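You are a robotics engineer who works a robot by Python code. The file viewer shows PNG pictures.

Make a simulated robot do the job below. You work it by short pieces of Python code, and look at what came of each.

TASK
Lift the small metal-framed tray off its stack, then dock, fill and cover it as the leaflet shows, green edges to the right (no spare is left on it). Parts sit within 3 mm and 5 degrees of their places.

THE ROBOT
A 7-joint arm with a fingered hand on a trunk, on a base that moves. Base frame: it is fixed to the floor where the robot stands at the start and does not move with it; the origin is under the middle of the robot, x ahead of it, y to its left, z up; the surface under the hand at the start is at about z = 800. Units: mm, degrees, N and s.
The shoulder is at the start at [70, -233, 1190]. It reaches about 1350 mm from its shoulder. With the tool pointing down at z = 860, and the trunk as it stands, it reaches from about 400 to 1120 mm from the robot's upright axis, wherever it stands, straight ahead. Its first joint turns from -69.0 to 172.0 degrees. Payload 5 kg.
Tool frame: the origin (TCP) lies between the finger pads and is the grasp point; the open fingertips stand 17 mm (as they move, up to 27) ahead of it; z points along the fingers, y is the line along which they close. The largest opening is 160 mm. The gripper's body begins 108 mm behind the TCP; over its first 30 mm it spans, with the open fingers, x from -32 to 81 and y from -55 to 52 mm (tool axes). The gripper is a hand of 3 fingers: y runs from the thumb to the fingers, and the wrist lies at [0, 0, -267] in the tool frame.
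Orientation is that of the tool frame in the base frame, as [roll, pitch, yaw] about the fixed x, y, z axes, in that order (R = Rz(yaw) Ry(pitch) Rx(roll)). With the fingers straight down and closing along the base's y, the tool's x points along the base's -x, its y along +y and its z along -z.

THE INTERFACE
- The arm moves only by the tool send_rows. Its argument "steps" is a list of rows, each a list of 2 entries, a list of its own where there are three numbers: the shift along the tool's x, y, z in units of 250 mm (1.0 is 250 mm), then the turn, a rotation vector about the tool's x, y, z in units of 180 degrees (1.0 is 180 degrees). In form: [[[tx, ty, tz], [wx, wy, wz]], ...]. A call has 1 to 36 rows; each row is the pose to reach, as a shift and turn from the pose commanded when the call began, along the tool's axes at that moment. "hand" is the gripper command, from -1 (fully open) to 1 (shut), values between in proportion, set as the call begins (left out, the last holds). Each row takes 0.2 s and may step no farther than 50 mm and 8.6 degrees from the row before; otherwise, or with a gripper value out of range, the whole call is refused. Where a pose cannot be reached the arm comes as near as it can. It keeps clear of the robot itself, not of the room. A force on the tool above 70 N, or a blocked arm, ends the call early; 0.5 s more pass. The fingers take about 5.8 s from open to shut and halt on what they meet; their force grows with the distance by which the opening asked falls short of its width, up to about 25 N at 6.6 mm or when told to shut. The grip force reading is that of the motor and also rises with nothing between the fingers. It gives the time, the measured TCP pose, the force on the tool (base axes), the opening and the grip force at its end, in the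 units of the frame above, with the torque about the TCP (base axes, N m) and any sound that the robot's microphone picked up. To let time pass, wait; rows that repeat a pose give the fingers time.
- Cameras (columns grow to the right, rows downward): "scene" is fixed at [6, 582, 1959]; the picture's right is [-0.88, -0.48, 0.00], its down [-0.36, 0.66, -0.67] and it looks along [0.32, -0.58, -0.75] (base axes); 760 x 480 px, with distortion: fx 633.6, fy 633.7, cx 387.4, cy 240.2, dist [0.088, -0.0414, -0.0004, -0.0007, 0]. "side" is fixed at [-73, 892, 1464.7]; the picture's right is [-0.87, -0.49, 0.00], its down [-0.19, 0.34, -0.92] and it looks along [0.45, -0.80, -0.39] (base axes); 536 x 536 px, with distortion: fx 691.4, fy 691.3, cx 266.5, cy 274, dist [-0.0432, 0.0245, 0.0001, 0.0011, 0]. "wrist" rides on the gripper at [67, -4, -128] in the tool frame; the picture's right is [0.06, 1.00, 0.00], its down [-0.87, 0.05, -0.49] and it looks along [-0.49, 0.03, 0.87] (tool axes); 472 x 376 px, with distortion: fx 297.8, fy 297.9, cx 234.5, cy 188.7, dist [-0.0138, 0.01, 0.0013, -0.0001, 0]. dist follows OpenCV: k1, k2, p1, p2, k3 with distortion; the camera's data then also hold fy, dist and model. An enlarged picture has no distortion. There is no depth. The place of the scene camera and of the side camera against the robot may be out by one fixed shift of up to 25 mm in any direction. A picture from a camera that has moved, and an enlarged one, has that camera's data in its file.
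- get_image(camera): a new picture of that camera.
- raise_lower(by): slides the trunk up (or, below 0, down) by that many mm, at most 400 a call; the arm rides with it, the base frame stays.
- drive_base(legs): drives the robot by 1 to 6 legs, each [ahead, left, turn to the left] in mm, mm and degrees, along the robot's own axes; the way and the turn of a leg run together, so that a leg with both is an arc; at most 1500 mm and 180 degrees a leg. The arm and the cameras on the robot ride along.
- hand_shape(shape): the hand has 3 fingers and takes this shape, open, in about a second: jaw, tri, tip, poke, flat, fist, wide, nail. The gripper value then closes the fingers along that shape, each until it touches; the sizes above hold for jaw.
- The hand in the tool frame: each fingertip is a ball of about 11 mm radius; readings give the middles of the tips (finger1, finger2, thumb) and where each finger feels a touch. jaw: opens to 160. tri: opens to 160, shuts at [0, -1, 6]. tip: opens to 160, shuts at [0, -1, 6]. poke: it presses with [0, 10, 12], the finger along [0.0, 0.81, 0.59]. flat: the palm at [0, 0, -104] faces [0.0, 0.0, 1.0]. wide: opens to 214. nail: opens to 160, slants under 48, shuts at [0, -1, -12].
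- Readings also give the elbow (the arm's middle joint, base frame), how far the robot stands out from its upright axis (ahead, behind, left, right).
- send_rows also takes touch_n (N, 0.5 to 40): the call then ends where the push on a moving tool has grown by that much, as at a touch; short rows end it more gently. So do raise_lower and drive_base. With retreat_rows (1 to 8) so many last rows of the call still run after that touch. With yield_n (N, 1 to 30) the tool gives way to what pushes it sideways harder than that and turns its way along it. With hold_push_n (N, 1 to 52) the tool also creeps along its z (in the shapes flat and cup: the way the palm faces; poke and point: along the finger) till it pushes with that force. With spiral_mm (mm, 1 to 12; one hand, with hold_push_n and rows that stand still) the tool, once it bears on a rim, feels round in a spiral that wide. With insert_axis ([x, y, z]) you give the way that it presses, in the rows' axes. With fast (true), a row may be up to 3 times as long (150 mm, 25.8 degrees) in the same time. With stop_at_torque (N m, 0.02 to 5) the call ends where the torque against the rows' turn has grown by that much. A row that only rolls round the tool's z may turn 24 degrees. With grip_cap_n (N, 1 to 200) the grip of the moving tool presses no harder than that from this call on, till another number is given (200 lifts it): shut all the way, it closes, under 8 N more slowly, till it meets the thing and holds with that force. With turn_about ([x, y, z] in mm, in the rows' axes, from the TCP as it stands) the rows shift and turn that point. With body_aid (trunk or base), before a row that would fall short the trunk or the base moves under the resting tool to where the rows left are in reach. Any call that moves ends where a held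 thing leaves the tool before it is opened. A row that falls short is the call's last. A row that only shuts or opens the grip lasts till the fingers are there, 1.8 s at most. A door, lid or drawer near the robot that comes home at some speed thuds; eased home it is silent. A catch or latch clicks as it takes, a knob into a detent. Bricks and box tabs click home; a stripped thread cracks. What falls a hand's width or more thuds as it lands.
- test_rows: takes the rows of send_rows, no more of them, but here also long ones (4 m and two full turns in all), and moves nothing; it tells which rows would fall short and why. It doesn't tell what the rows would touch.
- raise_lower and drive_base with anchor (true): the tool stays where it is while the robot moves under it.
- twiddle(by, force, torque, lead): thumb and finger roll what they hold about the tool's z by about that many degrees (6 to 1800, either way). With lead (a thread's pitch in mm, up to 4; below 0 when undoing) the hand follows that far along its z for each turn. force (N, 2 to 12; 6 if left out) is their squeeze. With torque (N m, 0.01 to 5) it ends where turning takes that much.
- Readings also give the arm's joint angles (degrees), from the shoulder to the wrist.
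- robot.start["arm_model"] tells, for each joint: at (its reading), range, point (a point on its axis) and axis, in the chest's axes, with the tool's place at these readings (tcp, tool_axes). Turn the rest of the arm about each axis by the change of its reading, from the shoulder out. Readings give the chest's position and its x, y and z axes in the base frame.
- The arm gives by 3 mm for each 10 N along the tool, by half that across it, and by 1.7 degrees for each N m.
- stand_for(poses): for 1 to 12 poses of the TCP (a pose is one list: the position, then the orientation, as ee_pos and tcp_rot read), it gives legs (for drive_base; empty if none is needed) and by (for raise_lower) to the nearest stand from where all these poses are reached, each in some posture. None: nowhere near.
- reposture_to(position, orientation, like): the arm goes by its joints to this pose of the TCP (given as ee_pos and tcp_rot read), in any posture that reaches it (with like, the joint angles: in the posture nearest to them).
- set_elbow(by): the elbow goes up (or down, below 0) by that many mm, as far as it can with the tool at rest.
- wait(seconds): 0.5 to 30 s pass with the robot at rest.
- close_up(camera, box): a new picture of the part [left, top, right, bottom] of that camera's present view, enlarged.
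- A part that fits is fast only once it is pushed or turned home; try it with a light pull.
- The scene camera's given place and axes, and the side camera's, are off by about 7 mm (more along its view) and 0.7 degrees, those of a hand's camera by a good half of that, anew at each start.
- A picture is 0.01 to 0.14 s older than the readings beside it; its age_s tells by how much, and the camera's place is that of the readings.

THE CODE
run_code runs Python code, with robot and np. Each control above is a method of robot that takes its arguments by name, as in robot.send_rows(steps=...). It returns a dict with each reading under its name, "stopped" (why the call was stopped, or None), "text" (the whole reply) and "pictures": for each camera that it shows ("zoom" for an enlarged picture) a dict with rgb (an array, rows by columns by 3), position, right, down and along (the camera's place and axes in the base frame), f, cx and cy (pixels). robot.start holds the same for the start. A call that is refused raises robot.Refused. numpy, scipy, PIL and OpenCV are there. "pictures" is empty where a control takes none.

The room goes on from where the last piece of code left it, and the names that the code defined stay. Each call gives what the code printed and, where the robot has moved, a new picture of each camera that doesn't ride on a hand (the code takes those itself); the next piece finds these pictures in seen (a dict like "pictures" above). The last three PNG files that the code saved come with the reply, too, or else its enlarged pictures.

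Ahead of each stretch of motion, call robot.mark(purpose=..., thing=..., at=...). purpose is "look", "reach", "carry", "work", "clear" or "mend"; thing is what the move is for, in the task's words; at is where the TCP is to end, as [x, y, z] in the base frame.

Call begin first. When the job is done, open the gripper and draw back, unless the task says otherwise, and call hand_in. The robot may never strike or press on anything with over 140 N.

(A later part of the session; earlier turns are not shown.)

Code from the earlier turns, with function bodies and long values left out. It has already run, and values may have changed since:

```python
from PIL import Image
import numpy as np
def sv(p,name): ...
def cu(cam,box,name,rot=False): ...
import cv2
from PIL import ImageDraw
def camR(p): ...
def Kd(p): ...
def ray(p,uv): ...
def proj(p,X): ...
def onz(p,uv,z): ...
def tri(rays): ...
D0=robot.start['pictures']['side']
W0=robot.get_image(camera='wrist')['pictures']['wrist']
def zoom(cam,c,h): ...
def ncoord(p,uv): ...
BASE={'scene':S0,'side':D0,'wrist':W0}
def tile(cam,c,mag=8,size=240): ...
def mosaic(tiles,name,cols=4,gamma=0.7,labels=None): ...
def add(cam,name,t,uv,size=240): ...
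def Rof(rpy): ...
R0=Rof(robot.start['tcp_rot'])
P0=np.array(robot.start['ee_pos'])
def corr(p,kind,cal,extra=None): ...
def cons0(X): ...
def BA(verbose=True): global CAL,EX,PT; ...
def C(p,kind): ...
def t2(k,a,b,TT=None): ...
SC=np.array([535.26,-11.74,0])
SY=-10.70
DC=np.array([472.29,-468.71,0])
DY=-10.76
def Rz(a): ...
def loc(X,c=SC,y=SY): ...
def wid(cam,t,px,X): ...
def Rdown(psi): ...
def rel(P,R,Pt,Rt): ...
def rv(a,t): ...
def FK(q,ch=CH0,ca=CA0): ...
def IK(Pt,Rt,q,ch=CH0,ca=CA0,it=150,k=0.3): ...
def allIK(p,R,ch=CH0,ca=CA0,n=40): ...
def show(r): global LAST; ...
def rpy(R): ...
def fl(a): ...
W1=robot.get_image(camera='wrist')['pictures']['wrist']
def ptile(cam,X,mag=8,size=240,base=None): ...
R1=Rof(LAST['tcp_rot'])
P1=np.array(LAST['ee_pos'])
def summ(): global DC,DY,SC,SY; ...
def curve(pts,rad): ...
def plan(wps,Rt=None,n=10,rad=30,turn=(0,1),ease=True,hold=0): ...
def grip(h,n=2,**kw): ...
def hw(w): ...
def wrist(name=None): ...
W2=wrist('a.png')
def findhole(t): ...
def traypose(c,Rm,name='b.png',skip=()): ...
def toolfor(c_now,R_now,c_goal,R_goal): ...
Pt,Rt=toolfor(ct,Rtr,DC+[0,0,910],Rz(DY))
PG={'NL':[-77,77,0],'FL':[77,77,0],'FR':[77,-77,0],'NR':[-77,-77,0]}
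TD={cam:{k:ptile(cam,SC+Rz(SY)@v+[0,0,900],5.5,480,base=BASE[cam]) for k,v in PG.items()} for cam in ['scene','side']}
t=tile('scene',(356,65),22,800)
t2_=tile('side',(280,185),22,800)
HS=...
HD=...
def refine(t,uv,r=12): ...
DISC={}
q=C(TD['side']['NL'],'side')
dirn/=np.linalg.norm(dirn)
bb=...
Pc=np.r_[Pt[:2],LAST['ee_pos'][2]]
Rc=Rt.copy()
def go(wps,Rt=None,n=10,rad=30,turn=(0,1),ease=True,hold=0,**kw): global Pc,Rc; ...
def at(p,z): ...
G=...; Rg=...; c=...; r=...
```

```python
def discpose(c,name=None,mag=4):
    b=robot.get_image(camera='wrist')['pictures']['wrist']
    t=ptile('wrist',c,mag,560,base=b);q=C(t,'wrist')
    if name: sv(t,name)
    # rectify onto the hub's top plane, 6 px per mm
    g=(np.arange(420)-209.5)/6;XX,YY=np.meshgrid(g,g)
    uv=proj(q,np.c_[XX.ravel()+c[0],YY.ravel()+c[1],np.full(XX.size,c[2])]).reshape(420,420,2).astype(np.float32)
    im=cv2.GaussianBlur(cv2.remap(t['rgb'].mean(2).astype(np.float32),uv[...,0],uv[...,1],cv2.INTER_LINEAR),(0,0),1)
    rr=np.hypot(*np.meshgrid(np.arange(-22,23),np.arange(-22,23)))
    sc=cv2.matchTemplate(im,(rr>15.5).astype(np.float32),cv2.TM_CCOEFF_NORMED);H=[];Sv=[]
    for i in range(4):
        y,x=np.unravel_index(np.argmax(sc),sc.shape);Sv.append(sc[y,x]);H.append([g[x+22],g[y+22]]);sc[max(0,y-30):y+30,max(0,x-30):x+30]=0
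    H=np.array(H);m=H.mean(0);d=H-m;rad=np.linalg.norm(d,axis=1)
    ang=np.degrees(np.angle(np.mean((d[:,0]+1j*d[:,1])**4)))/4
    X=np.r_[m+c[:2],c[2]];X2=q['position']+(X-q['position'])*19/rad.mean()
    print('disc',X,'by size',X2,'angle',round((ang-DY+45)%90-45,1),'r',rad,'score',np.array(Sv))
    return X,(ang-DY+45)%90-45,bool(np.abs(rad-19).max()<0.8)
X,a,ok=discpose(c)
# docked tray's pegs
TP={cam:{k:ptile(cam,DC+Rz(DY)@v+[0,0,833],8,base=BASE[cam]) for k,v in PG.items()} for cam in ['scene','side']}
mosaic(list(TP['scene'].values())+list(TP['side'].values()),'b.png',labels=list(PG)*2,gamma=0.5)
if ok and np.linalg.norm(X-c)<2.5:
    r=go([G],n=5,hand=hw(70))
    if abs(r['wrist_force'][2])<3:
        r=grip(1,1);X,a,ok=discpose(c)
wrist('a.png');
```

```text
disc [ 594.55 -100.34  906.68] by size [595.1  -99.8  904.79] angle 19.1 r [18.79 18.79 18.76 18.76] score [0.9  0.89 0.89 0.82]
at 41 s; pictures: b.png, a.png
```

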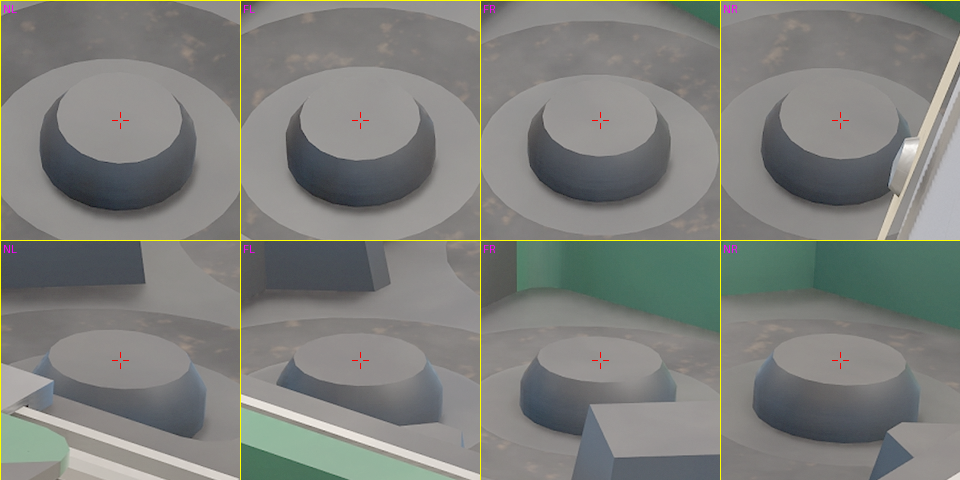

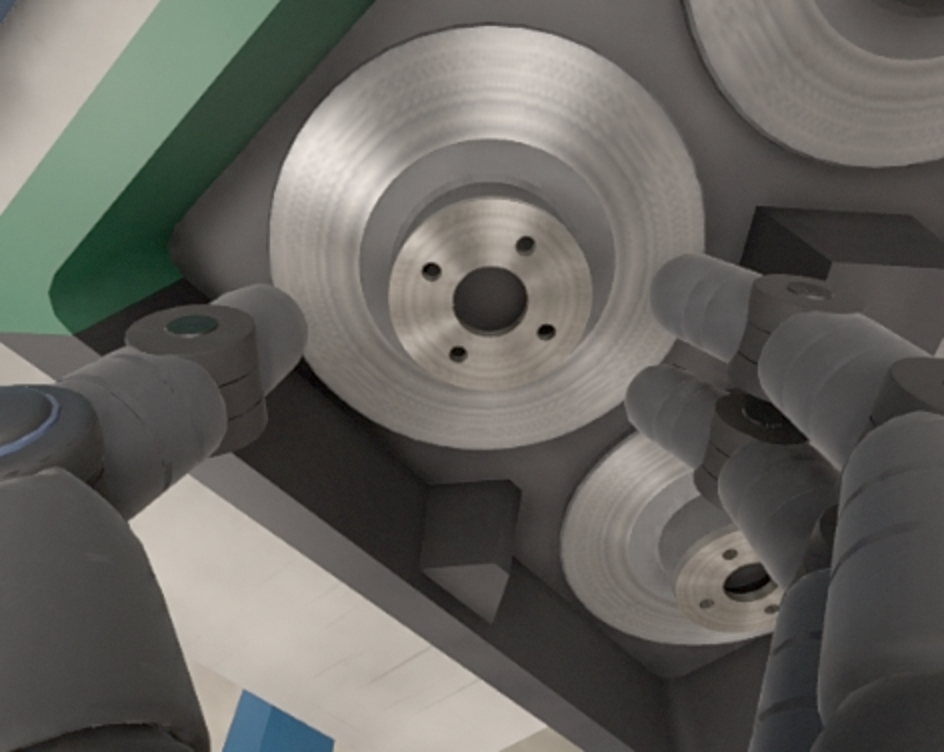

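```python
q=C(W2,'wrist');P2=np.array([535.5,-9.8,949.7]);R2=Rof([179.7,-0.1,-146.0])
B=np.array([onz(q,(np.array(u)+0.5)/2-0.5,956.6) for u in [(397,277),(576,286),(556,433),(396,428)]])
print((B-P2)@R2,(B.mean(0)-P2)@R2,B.mean(0))
B=np.array([onz(q,(np.array(u)+0.5)/2-0.5,918.5) for u in [(390,208),(577,218)]]);print((B-P2)@R2)
b=robot.get_image(camera='wrist');print(b['text']);print({k:v for k,v in b['pictures']['wrist'].items() if k!='rgb'})
print(np.array(LAST['ee_pos'])+Rof(LAST['tcp_rot'])@[67,-4,-128])
print(W2['position'],P2+R2@[67,-4,-128]);print(W1['position'],P1+R1@[67,-4,-128]);print(W0['position'],P0+R0@[67,-4,-128])
```

```text
[[ 21.31 -19.37  -6.96]
 [ 21.57  19.23  -6.76]
 [-16.97  20.03  -6.82]
 [-17.74 -19.53  -7.03]] [ 2.04  0.09 -6.9 ] [533.79 -10.89 956.6 ]
[[ 26.36 -25.23  31.11]
 [ 26.72  24.78  31.38]]
taken
{'position': array([ 546. , -142.6, 1063.3]), 'right': array([-0.61,  0.79,  0.01]), 'down': array([0.69, 0.53, 0.49]), 'along': array([ 0.38,  0.3 , -0.87]), 'f': 297.8, 'cx': 234.5, 'cy': 188.7, 'fy': 297.9, 'dist': array([-0.01,  0.01,  0.  , -0.  ,  0.  ]), 'model': 'radial', 'age_s': 0.111}
[ 545.92 -144.28 1062.29]
[ 482.6  -50.6 1077.9] [ 482.75  -51.01 1077.79]
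[ 483.5  -52.3 1238.4] [ 482.56  -52.15 1238.19]
[ 590.3 -463.5 1292.7] [ 590.32 -464.02 1291.51]
at 41 s; pictures: none, as the robot has not moved
```

```python
t=ptile('side',c+[0,0,15],10,640,base=D0);q=C(t,'side')
im=Image.fromarray((255*(t['rgb']/255.)**0.55).astype(np.uint8));d=ImageDraw.Draw(im)
uv=proj(q,[c-[0,0,20],c+[0,0,70]]);d.line([*uv[0],*uv[1]],fill=(255,0,0))
for u in proj(q,np.array(LAST['fingertips'])@Rc.T+Pc): d.ellipse([u[0]-57,u[1]-57,u[0]+57,u[1]+57],outline=(0,255,0))
im.save('a.png');print(LAST['fingertips'])
```

```text
[[14.8, 52.2, 4.9], [-15.0, 51.6, 5.1], [0.0, -54.2, 5.2]]
at 41 s; pictures: a.png
```

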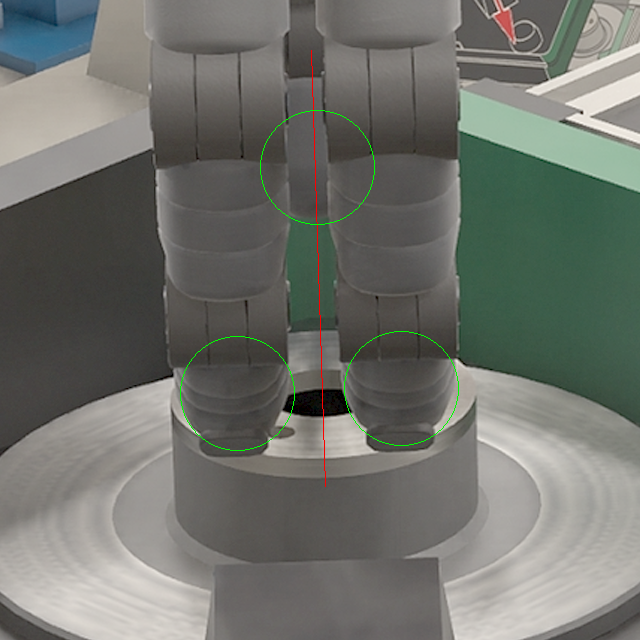

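```python
G=G+Rg[:,0]*0.5+Rg[:,1]*0.5
r=go([G],n=5,hand=hw(70))
if abs(r['wrist_force'][2])<3:
    r=grip(1,1);X,a,ok=discpose(c)
wrist('a.png');
```

```text
stop: None | t 42.5 pos [596.4, -102.1, 903.7] rot [179.6, -0.1, -145.8] F [-0.2, 0.1, -0.5] T [-0.05, -0.03, -0.04] w 70.1 gf 0.0 q [84.6, 30.0, -116.0, 113.6, -65.0, -15.4, 47.1]
    joints allow a turn about the tool's z of [130.0, -220.0]
stop: None | t 44.7 pos [598.4, -102.7, 902.6] rot [179.8, -0.1, -145.8] F [-1.5, 0.8, 0.3] T [0.1, 0.05, -0.02] w 49.4 gf 25.1 q [84.7, 30.0, -116.1, 113.6, -65.1, -15.5, 47.1]
    mean force [-0.47, 0.12, 0.0]
    touch [[12.0, 29.7, 5.8], [-12.4, 29.7, 5.3], [-0.6, -26.3, 4.4]]
    joints allow a turn about the tool's z of [130.0, -220.0]
   tips [[14.7, 36.0, 6.2], [-15.1, 36.3, 5.6], [-0.5, -35.2, 2.7]]
disc [ 601.38 -109.63  906.68] by size [ 582.93 -121.81  948.75] angle -44.9 r [37.7  32.31 27.65 17.19] score [1.   1.   0.9  0.89]
at 45 s; pictures: scene, side, a.png
```

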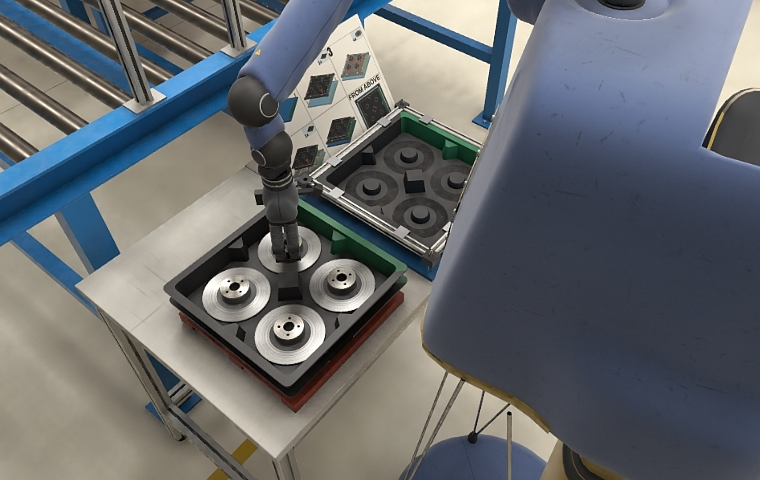

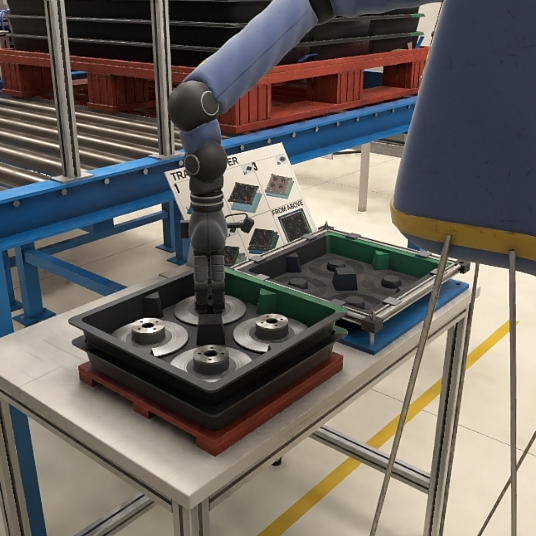

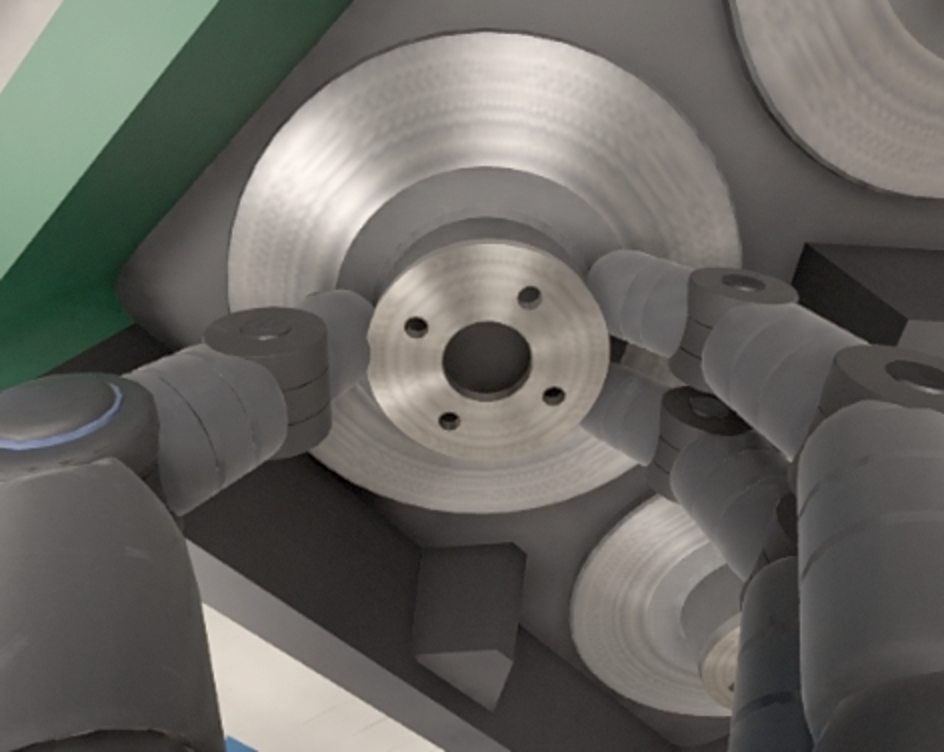

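```python
def discpose(c,name=None,mag=3.5):
    b=robot.get_image(camera='wrist')['pictures']['wrist']
    t=ptile('wrist',c,mag,640,base=b);q=C(t,'wrist')
    if name: sv(t,name)
    g=(np.arange(420)-209.5)/6;XX,YY=np.meshgrid(g,g)
    uv=proj(q,np.c_[XX.ravel()+c[0],YY.ravel()+c[1],np.full(XX.size,c[2])]).reshape(420,420,2).astype(np.float32)
    im=cv2.GaussianBlur(cv2.remap(t['rgb'].mean(2).astype(np.float32),uv[...,0],uv[...,1],cv2.INTER_LINEAR),(0,0),1)
    rr=np.hypot(*np.meshgrid(np.arange(-22,23),np.arange(-22,23)))
    sc=cv2.matchTemplate(im,(rr>15.5).astype(np.float32),cv2.TM_CCOEFF_NORMED);H=[];Sv=[]
    sc=np.nan_to_num(sc)*(np.abs(np.hypot(XX,YY)-19)<7)[22:-22,22:-22]
    for i in range(4):
        y,x=np.unravel_index(np.argmax(sc),sc.shape);Sv.append(sc[y,x]);H.append([g[x+22],g[y+22]]);sc[max(0,y-30):y+30,max(0,x-30):x+30]=0
    H=np.array(H);m=H.mean(0);d=H-m;rad=np.linalg.norm(d,axis=1)
    ang=np.degrees(np.angle(np.mean((d[:,0]+1j*d[:,1])**4)))/4
    X=np.r_[m+c[:2],c[2]];X2=q['position']+(X-q['position'])*19/rad.mean()
    print('disc',X,'by size',X2,'in cam',(X2-q['position'])@camR(q),'angle',round((ang-DY+45)%90-45,1),'r',rad,'score',np.array(Sv))
    return X,(ang-DY+45)%90-45,bool(np.abs(rad-19).max()<0.8)
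X,a,ok=discpose(c)
def carry(k):
    global Pp,Rp,goal
    c,ang=DISC[k];goal=at(DC+Rz(DY)@PG[k],846.8)
    Pp,Rp=toolfor(c,Rz(SY+ang),goal,Rz(DY))
    robot.mark(purpose='carry',thing=NAME[k],at=fl(Pp));print('place',Pp,rpy(Rp),goal)
    r=go([at(Pc,992),at(Pp,992),Pp+[0,0,24]],Rp,n=27,rad=[35,80],turn=(0.15,0.85),hold=1)
    out=discpose(goal+[0,0,24])
    ts=[]
    for cam in ['scene','side']:
        t=ptile(cam,goal+[0,0,10],6,480,base=BASE[cam]);t['rgb']=t['rgb'].copy()
        th=np.linspace(0,2*np.pi,37)
        for u in proj(C(t,cam),goal+[0,0,24-24]+np.c_[np.cos(th),np.sin(th),0*th]*69.8): cv2.circle(t['rgb'],(int(round(u[0])),int(round(u[1]))),1,(255,0,0),-1)
        ts.append(t)
    mosaic(ts,'b.png',cols=2);wrist('a.png')
    return out
NAME={'FR':'far right brake disc','NR':'near right brake disc','FL':'far left brake disc','NL':'near left brake disc'}
X,a,ok=carry('FR')
```

```text
disc [ 596.3  -101.67  906.68] by size [ 596.8  -101.23  905.42] in cam [  4.25  -3.73 142.19] angle 18.9 r [18.77 18.84 18.77 18.84] score [0.9  0.9  0.89 0.84]
place [ 532.69 -558.94  843.42] [-180.0, 0.0, -165.06271722700163] [ 532.94 -557.94  846.8 ]
stop: None | t 50.5 pos [532.2, -558.7, 867.4] rot [-179.9, 0.0, -164.8] F [0.3, 0.6, -7.8] T [-0.04, 0.03, 0.0] w 49.5 gf 25.0 q [87.9, 74.1, -124.9, 109.7, -55.1, -12.8, 16.8]
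    touch [[11.4, 27.8, 6.2], [-13.1, 28.9, 6.8], [-1.0, -26.4, 4.1]]
    joints allow a turn about the tool's z of [150.0, -190.0]
disc [ 532.36 -558.49  870.8 ] by size [ 532.63 -558.38  870.26] in cam [  4.24  -3.75 142.54] angle 0.1 r [18.87 18.79 19.02 19.  ] score [0.89 0.89 0.89 0.84]
at 51 s; pictures: scene, side, b.png, a.png
```

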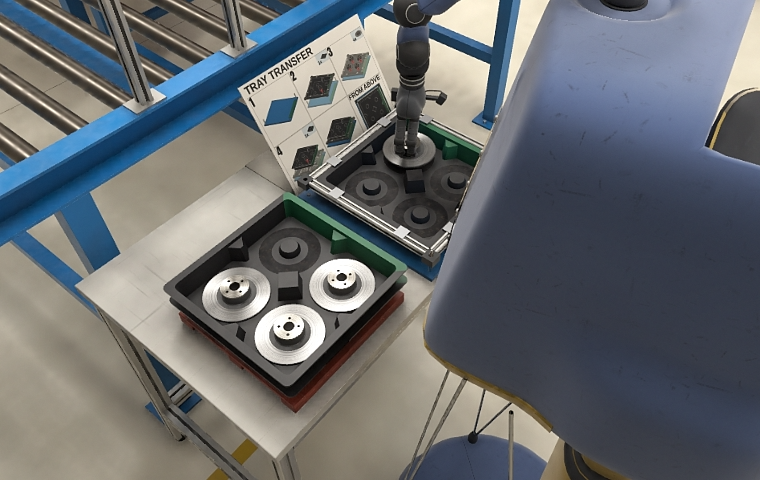

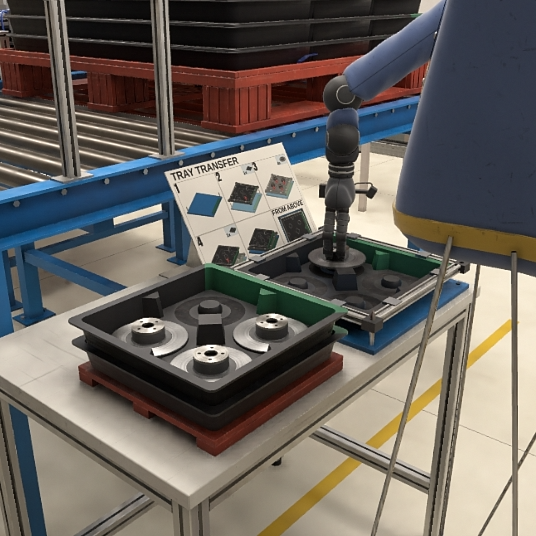

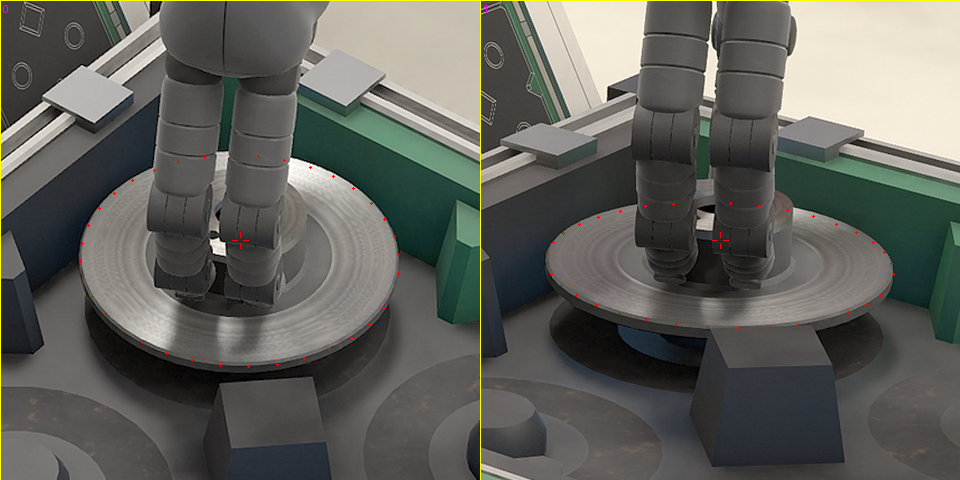

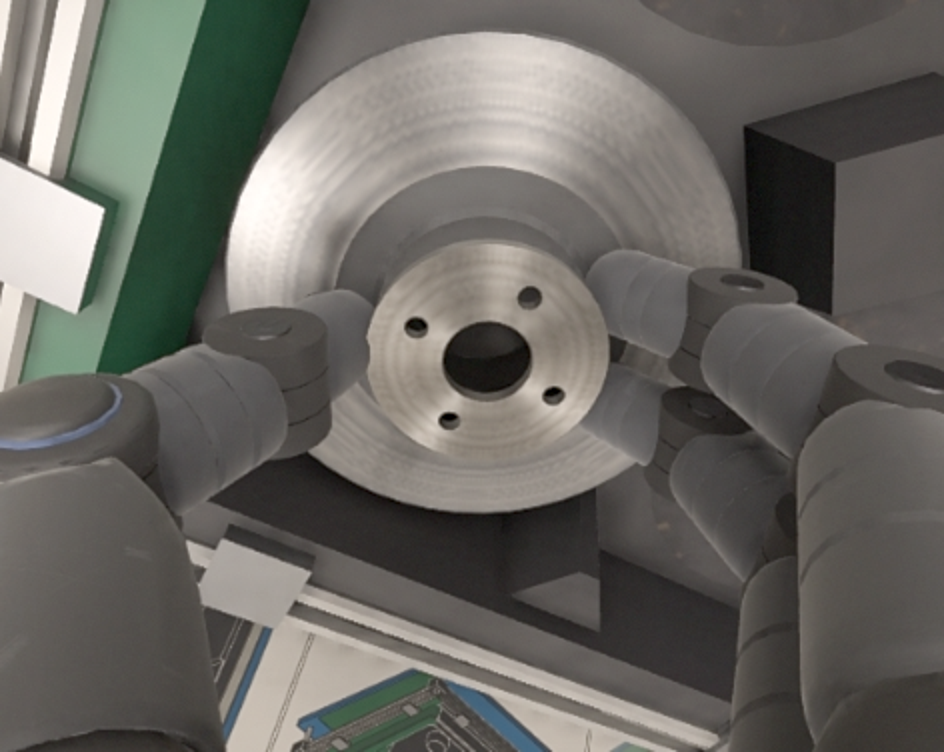

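```python
def seat(k,d=(0,0)):
    r=go([Pp+[d[0],d[1],-2.2]],n=7,touch_n=14)
    ok=(not r['stopped']) and -5<r['wrist_force'][2]<8 and abs(r['ee_pos'][2]-Pp[2])<2.5
    if ok:
        discpose(goal)
        robot.mark(purpose='clear',thing=NAME[k],at=fl(Pp+[0,0,50]))
        grip(hw(68),1)
    return ok
def fetch(k,psi):
    c,ang=DISC[k];Rg=Rdown(psi);G=at(c,903.3)-Rg[:,1]*1.1+Rg[:,0]*0.4
    robot.mark(purpose='reach',thing=NAME[k],at=fl(G))
    r=go([at(Pc,990),at(G,990),G],Rg,n=24,rad=[80,50],turn=(0.1,0.8),hand=hw(76))
    X,a,ok=discpose(c)
    if ok and not r['stopped'] and abs(r['wrist_force'][2])<3 and np.linalg.norm(X-c)<4:
        r=grip(1,1);X,a,ok=discpose(c)
        return ok and 46<r['gripper_width']<54 and r['gripper_force']>22 and len(r.get('touch',[]))==3
    return False
if seat('FR',(0.3,0.2)): print(fetch('NR',15.))
wrist('a.png');
def checkdiscs(ks,name='b.png'):
    ts=[]
    for cam in ['scene','side']:
        for k in ks:
            g=at(DC+Rz(DY)@PG[k],846.8);t=ptile(cam,g-[0,0,12],6,400,base=BASE[cam]);t['rgb']=t['rgb'].copy()
            th=np.linspace(0,2*np.pi,25);h=np.radians(DY+np.arange(4)*90)
            P=np.r_[g+np.c_[np.cos(th),np.sin(th),0*th]*28.7,g+np.c_[np.cos(h),np.sin(h),0*h]*19]
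            for u in proj(C(t,cam),P): cv2.circle(t['rgb'],(int(round(u[0])),int(round(u[1]))),1,(255,0,0),-1)
            ts.append(t)
    mosaic(ts,name,cols=max(2,len(ks)),labels=list(ks)*2)
checkdiscs(['FR'])
```

```text
stop: None | t 52.3 pos [533.6, -558.1, 843.3] rot [180.0, 0.0, -164.8] F [1.0, -0.1, -4.9] T [0.13, 0.03, -0.02] w 49.5 gf 24.9 q [82.5, 73.2, -121.3, 107.7, -53.4, -13.4, 15.5]
    touch [[12.2, 28.5, 5.8], [-12.5, 29.6, 6.2], [-0.9, -26.2, 3.9]]
    joints allow a turn about the tool's z of [160.0, -190.0]
disc [ 533.11 -557.99  846.8 ] by size [ 534.07 -557.59  844.85] in cam [  4.14  -3.74 142.4 ] angle 0.1 r [18.69 18.61 18.77 18.75] score [0.91 0.9  0.89 0.88]
stop: None | t 53.5 pos [533.0, -560.8, 843.2] rot [-179.9, 0.0, -164.8] F [-0.3, -0.9, 0.1] T [-0.03, 0.02, 0.0] w 68.3 gf 0.1 q [82.3, 73.2, -121.3, 107.6, -53.3, -13.5, 15.5]
    mean force [0.13, 0.41, -0.97]
    joints allow a turn about the tool's z of [160.0, -190.0]
   tips [[14.9, 44.2, 5.7], [-14.8, 44.6, 5.7], [0.0, -46.2, 4.5]]
stop: None | t 59.2 pos [445.3, -74.4, 903.7] rot [179.9, 0.0, -164.9] F [-0.1, 0.2, 0.3] T [0.0, -0.02, -0.03] w 75.1 gf 0.1 q [81.4, 25.9, -118.6, 128.5, -68.6, -26.0, 84.6]
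    joints allow a turn about the tool's z of [90.0, -260.0]
disc [442.8  -72.27 906.69] by size [443.53 -71.94 905.15] in cam [  6.72  -5.28 142.42] angle -26.9 r [18.77 18.77 18.77 18.77] score [0.9  0.9  0.88 0.85]
stop: None | t 61.4 pos [445.3, -74.0, 903.5] rot [179.8, 0.0, -164.9] F [-0.4, -0.6, 0.2] T [0.05, 0.02, -0.02] w 49.8 gf 25.3 q [81.4, 25.9, -118.5, 128.5, -68.5, -26.0, 84.6]
    mean force [-0.24, 0.04, -0.12]
    touch [[11.7, 31.1, 5.6], [-10.7, 31.5, 6.3], [0.0, -23.7, 3.8]]
    joints allow a turn about the tool's z of [90.0, -260.0]
   tips [[15.0, 38.5, 5.8], [-14.4, 37.9, 6.3], [-0.4, -33.2, 3.5]]
disc [443.55 -72.48 906.69] by size [444.02 -72.28 905.71] in cam [  5.82  -4.8  141.93] angle -27.0 r [18.85 18.79 18.86 18.91] score [0.91 0.9  0.87 0.84]
True
at 61 s; pictures: scene, side, a.png, b.png
```

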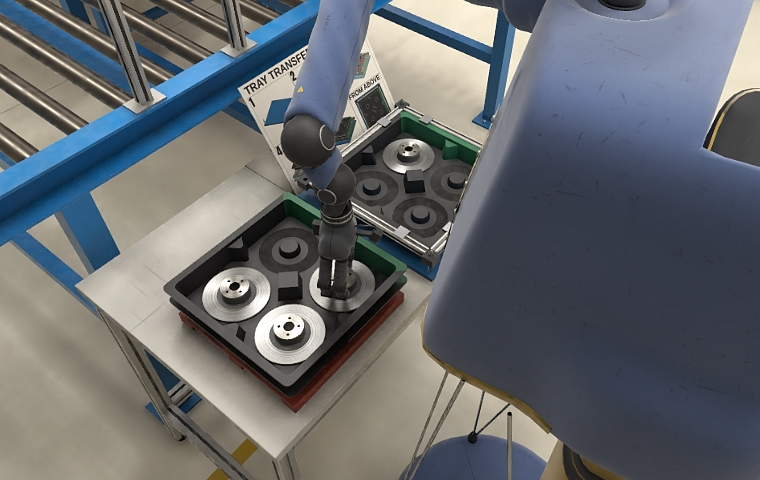

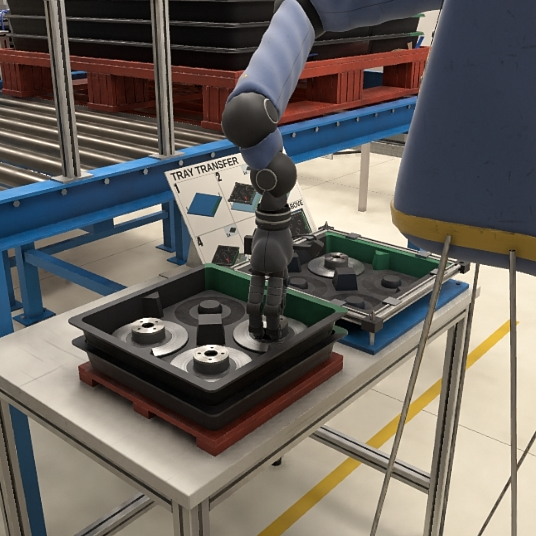

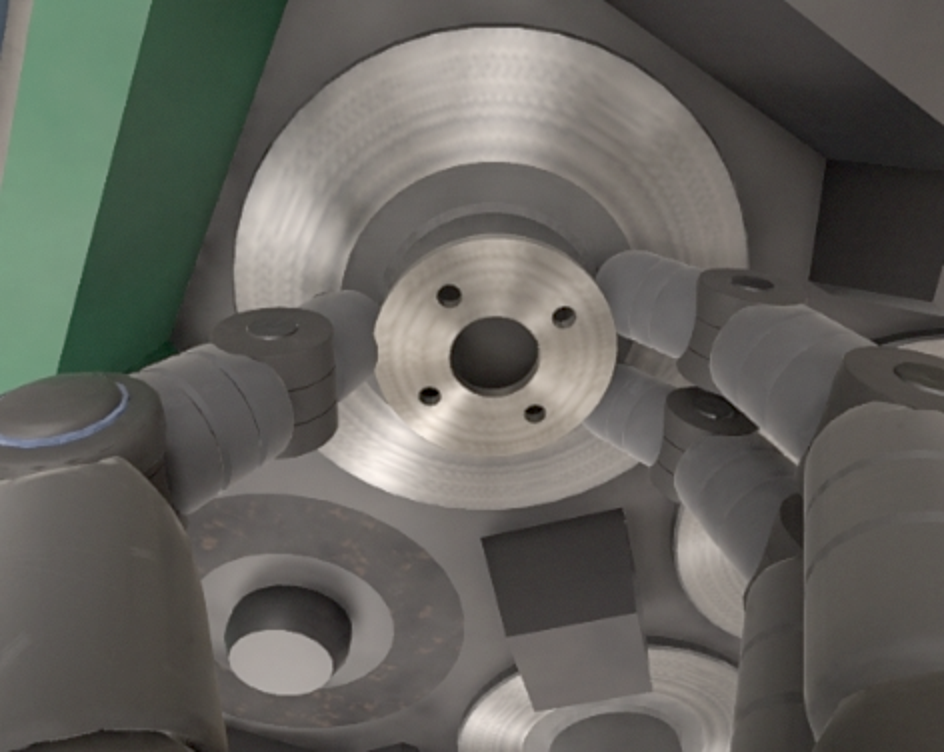

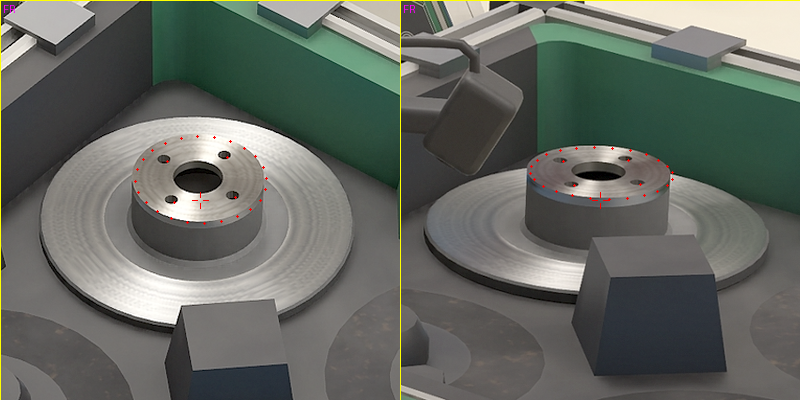

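```python
X,a,ok=carry('NR')
```

```text
place [ 382.15 -529.95  843.41] [-180.0, 0.0, -138.0922232740073] [ 381.71 -528.87  846.8 ]
stop: None | t 67.1 pos [382.0, -530.6, 867.2] rot [-179.8, -0.2, -138.3] F [-0.6, 0.6, -8.2] T [0.0, 0.02, -0.01] w 49.2 gf 25.3 q [81.2, 84.5, -124.6, 124.2, -52.7, -24.0, -9.8]
    touch [[10.6, 31.8, 5.9], [-10.9, 31.0, 6.4], [0.1, -23.7, 3.8]]
    joints allow a turn about the tool's z of [180.0, -160.0]
disc [ 377.67 -528.95  870.8 ] by size [ 378.25 -528.25  869.06] in cam [  6.1   -5.02 142.33] angle 0.3 r [18.66 18.84 18.95 18.51] score [0.9  0.89 0.87 0.85]
at 67 s; pictures: scene, side, b.png, a.png
```

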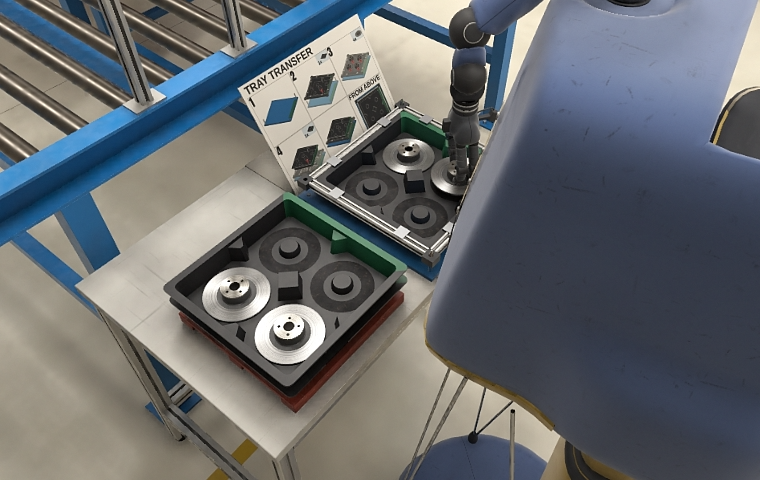

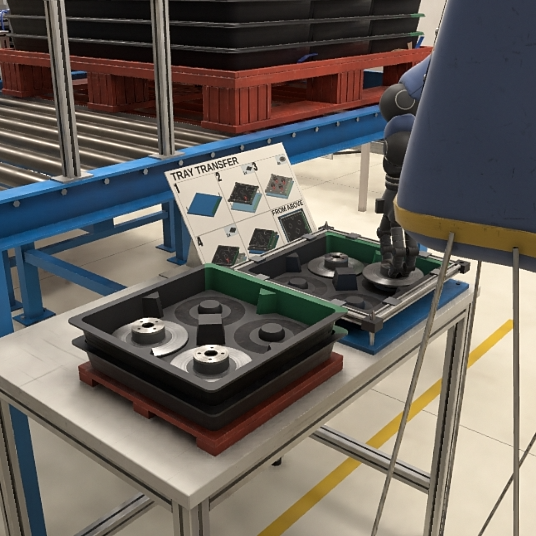

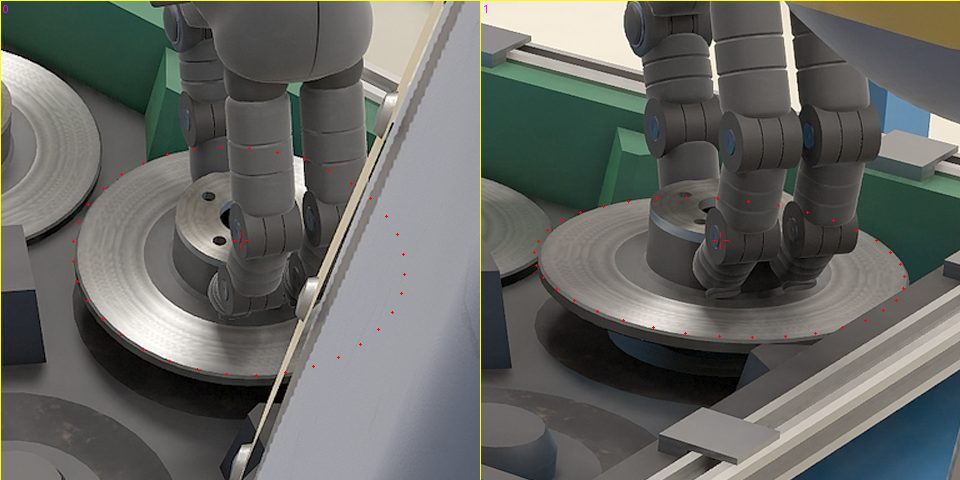

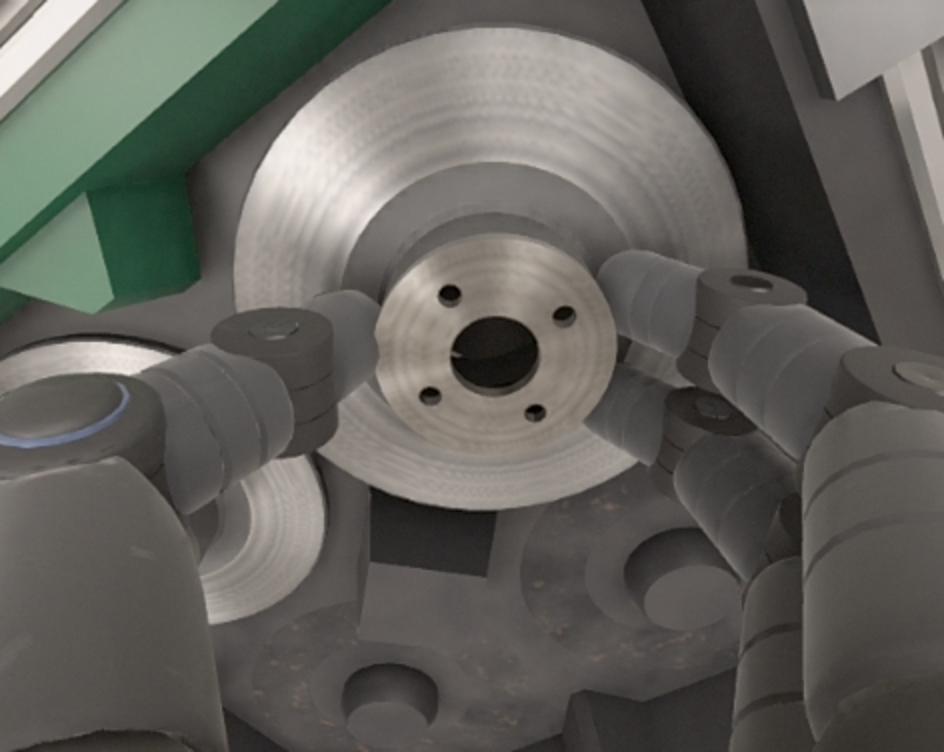

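```python
if seat('NR',(1.0,-0.3)): print(fetch('FL',42.))
wrist('a.png');checkdiscs(['FR','NR'])
```

```text
stop: None | t 68.9 pos [383.4, -529.5, 843.3] rot [180.0, -0.2, -138.2] F [2.8, -1.2, -2.2] T [0.09, 0.07, 0.0] w 48.6 gf 25.2 q [78.8, 82.7, -125.1, 122.1, -49.4, -24.2, -10.9]
    touch [[11.1, 31.4, 5.8], [-11.0, 30.9, 6.2], [0.2, -24.3, 5.8]]
    joints allow a turn about the tool's z of [180.0, -160.0]
disc [ 380.55 -528.49  846.8 ] by size [ 380.8  -528.18  846.03] in cam [  5.68  -4.95 142.16] angle -0.1 r [18.88 18.92 18.93 18.8 ] score [0.89 0.89 0.87 0.83]
stop: None | t 70.5 pos [383.0, -529.6, 843.2] rot [-179.9, -0.2, -138.2] F [0.3, 1.1, -0.5] T [0.02, -0.02, 0.03] w 67.7 gf 0.0 q [78.6, 82.7, -125.0, 122.1, -49.3, -24.3, -10.9]
    mean force [0.17, -0.25, -1.02]
    joints allow a turn about the tool's z of [180.0, -160.0]
   tips [[15.1, 44.2, 6.2], [-14.5, 44.1, 7.4], [-0.6, -46.3, 5.2]]
Traceback (most recent call last):
  File "code34", line 2, in <module>
    if seat('NR',(1.0,-0.3)): print(fetch('FL',42.))
                                    ~~~~~^^^^^^^^^^
  File "code32", line 13, in fetch
    r=go([at(Pc,990),at(G,990),G],Rg,n=24,rad=[80,50],turn=(0.1,0.8),hand=hw(76))
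  File "code26", line 6, in go
    r=robot.send_rows(steps=[rel(Pc,Rc,p,R) for p,R in poses],**kw);show(r)
Refused: row 10 steps farther than a row can; nothing moved
at 71 s; pictures: scene, side, 260_zoom.png
```

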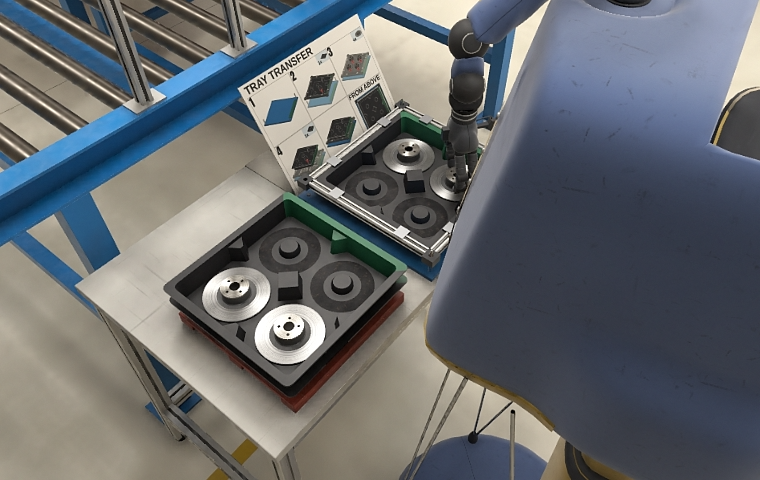

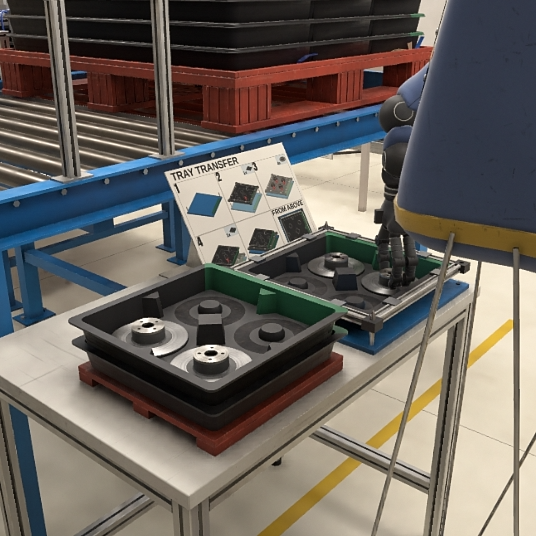

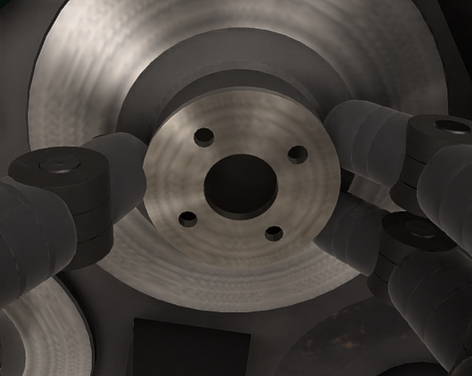

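```python
def fetch(k,psi,n=24):
    c,ang=DISC[k];Rg=Rdown(psi);G=at(c,903.3)-Rg[:,1]*1.1+Rg[:,0]*0.4
    robot.mark(purpose='reach',thing=NAME[k],at=fl(G))
    r=go([at(Pc,990),at(G,990),G],Rg,n=n,rad=[80,50],turn=(0.1,0.8),hand=hw(76))
    X,a,ok=discpose(c)
    if ok and not r['stopped'] and abs(r['wrist_force'][2])<3 and np.linalg.norm(X-c)<4.5:
        r=grip(1,1);X,a,ok=discpose(c)
        return ok and 46<r['gripper_width']<54 and r['gripper_force']>22 and len(r.get('touch',[]))==3
    return False
if fetch('FL',42.,29):
    checkdiscs(['FR','NR'],'c.png')
    carry('FL')
```

```text
stop: None | t 76.7 pos [627.6, 49.2, 901.1] rot [-180.0, -0.2, -138.2] F [0.2, 0.0, -0.1] T [-0.02, -0.01, 0.01] w 74.9 gf 0.1 q [83.5, 14.4, -112.9, 102.7, -67.6, -11.6, 45.6]
    joints allow a turn about the tool's z of [130.0, -230.0]
disc [624.54  50.12 906.46] by size [625.13  50.82 904.71] in cam [  5.43  -4.7  142.72] angle -3.8 r [18.76 18.75 18.77 18.68] score [0.91 0.89 0.89 0.79]
stop: None | t 78.6 pos [627.1, 48.4, 902.3] rot [-180.0, -0.2, -138.2] F [0.0, 1.2, 0.2] T [0.05, 0.05, -0.01] w 49.8 gf 25.2 q [83.4, 14.4, -112.9, 102.7, -67.5, -11.6, 45.5]
    mean force [-0.54, 0.58, -0.05]
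    touch [[12.3, 28.8, 6.9], [-13.2, 30.3, 5.8], [-1.2, -25.0, 3.8]]
    joints allow a turn about the tool's z of [130.0, -230.0]
   tips [[15.1, 36.0, 6.5], [-14.7, 36.8, 5.6], [-0.3, -33.7, 4.6]]
disc [623.92  50.99 906.46] by size [624.58  51.77 904.52] in cam [  4.79  -4.16 142.25] angle -4.0 r [18.71 18.66 18.74 18.73] score [0.92 0.9  0.89 0.8 ]
place [ 562.54 -407.76  843.64] [179.99999999999997, 0.0, -133.7989684545359] [ 562.02 -406.71  846.8 ]
stop: None | t 84.7 pos [563.2, -407.0, 868.3] rot [-179.9, 0.0, -134.0] F [0.1, -0.5, -7.1] T [-0.01, -0.01, 0.0] w 49.6 gf 25.0 q [84.8, 60.6, -122.0, 114.2, -56.9, -17.0, 3.3]
    touch [[12.4, 29.2, 5.7], [-12.3, 28.8, 5.3], [-0.9, -25.7, 3.7]]
    joints allow a turn about the tool's z of [170.0, -180.0]
disc [ 561.56 -406.09  870.8 ] by size [ 561.71 -405.89  870.33] in cam [  4.41  -4.43 142.26] angle 0.6 r [18.91 18.93 19.01 18.86] score [0.89 0.89 0.88 0.82]
at 85 s; pictures: scene, side, c.png, b.png, a.png
```

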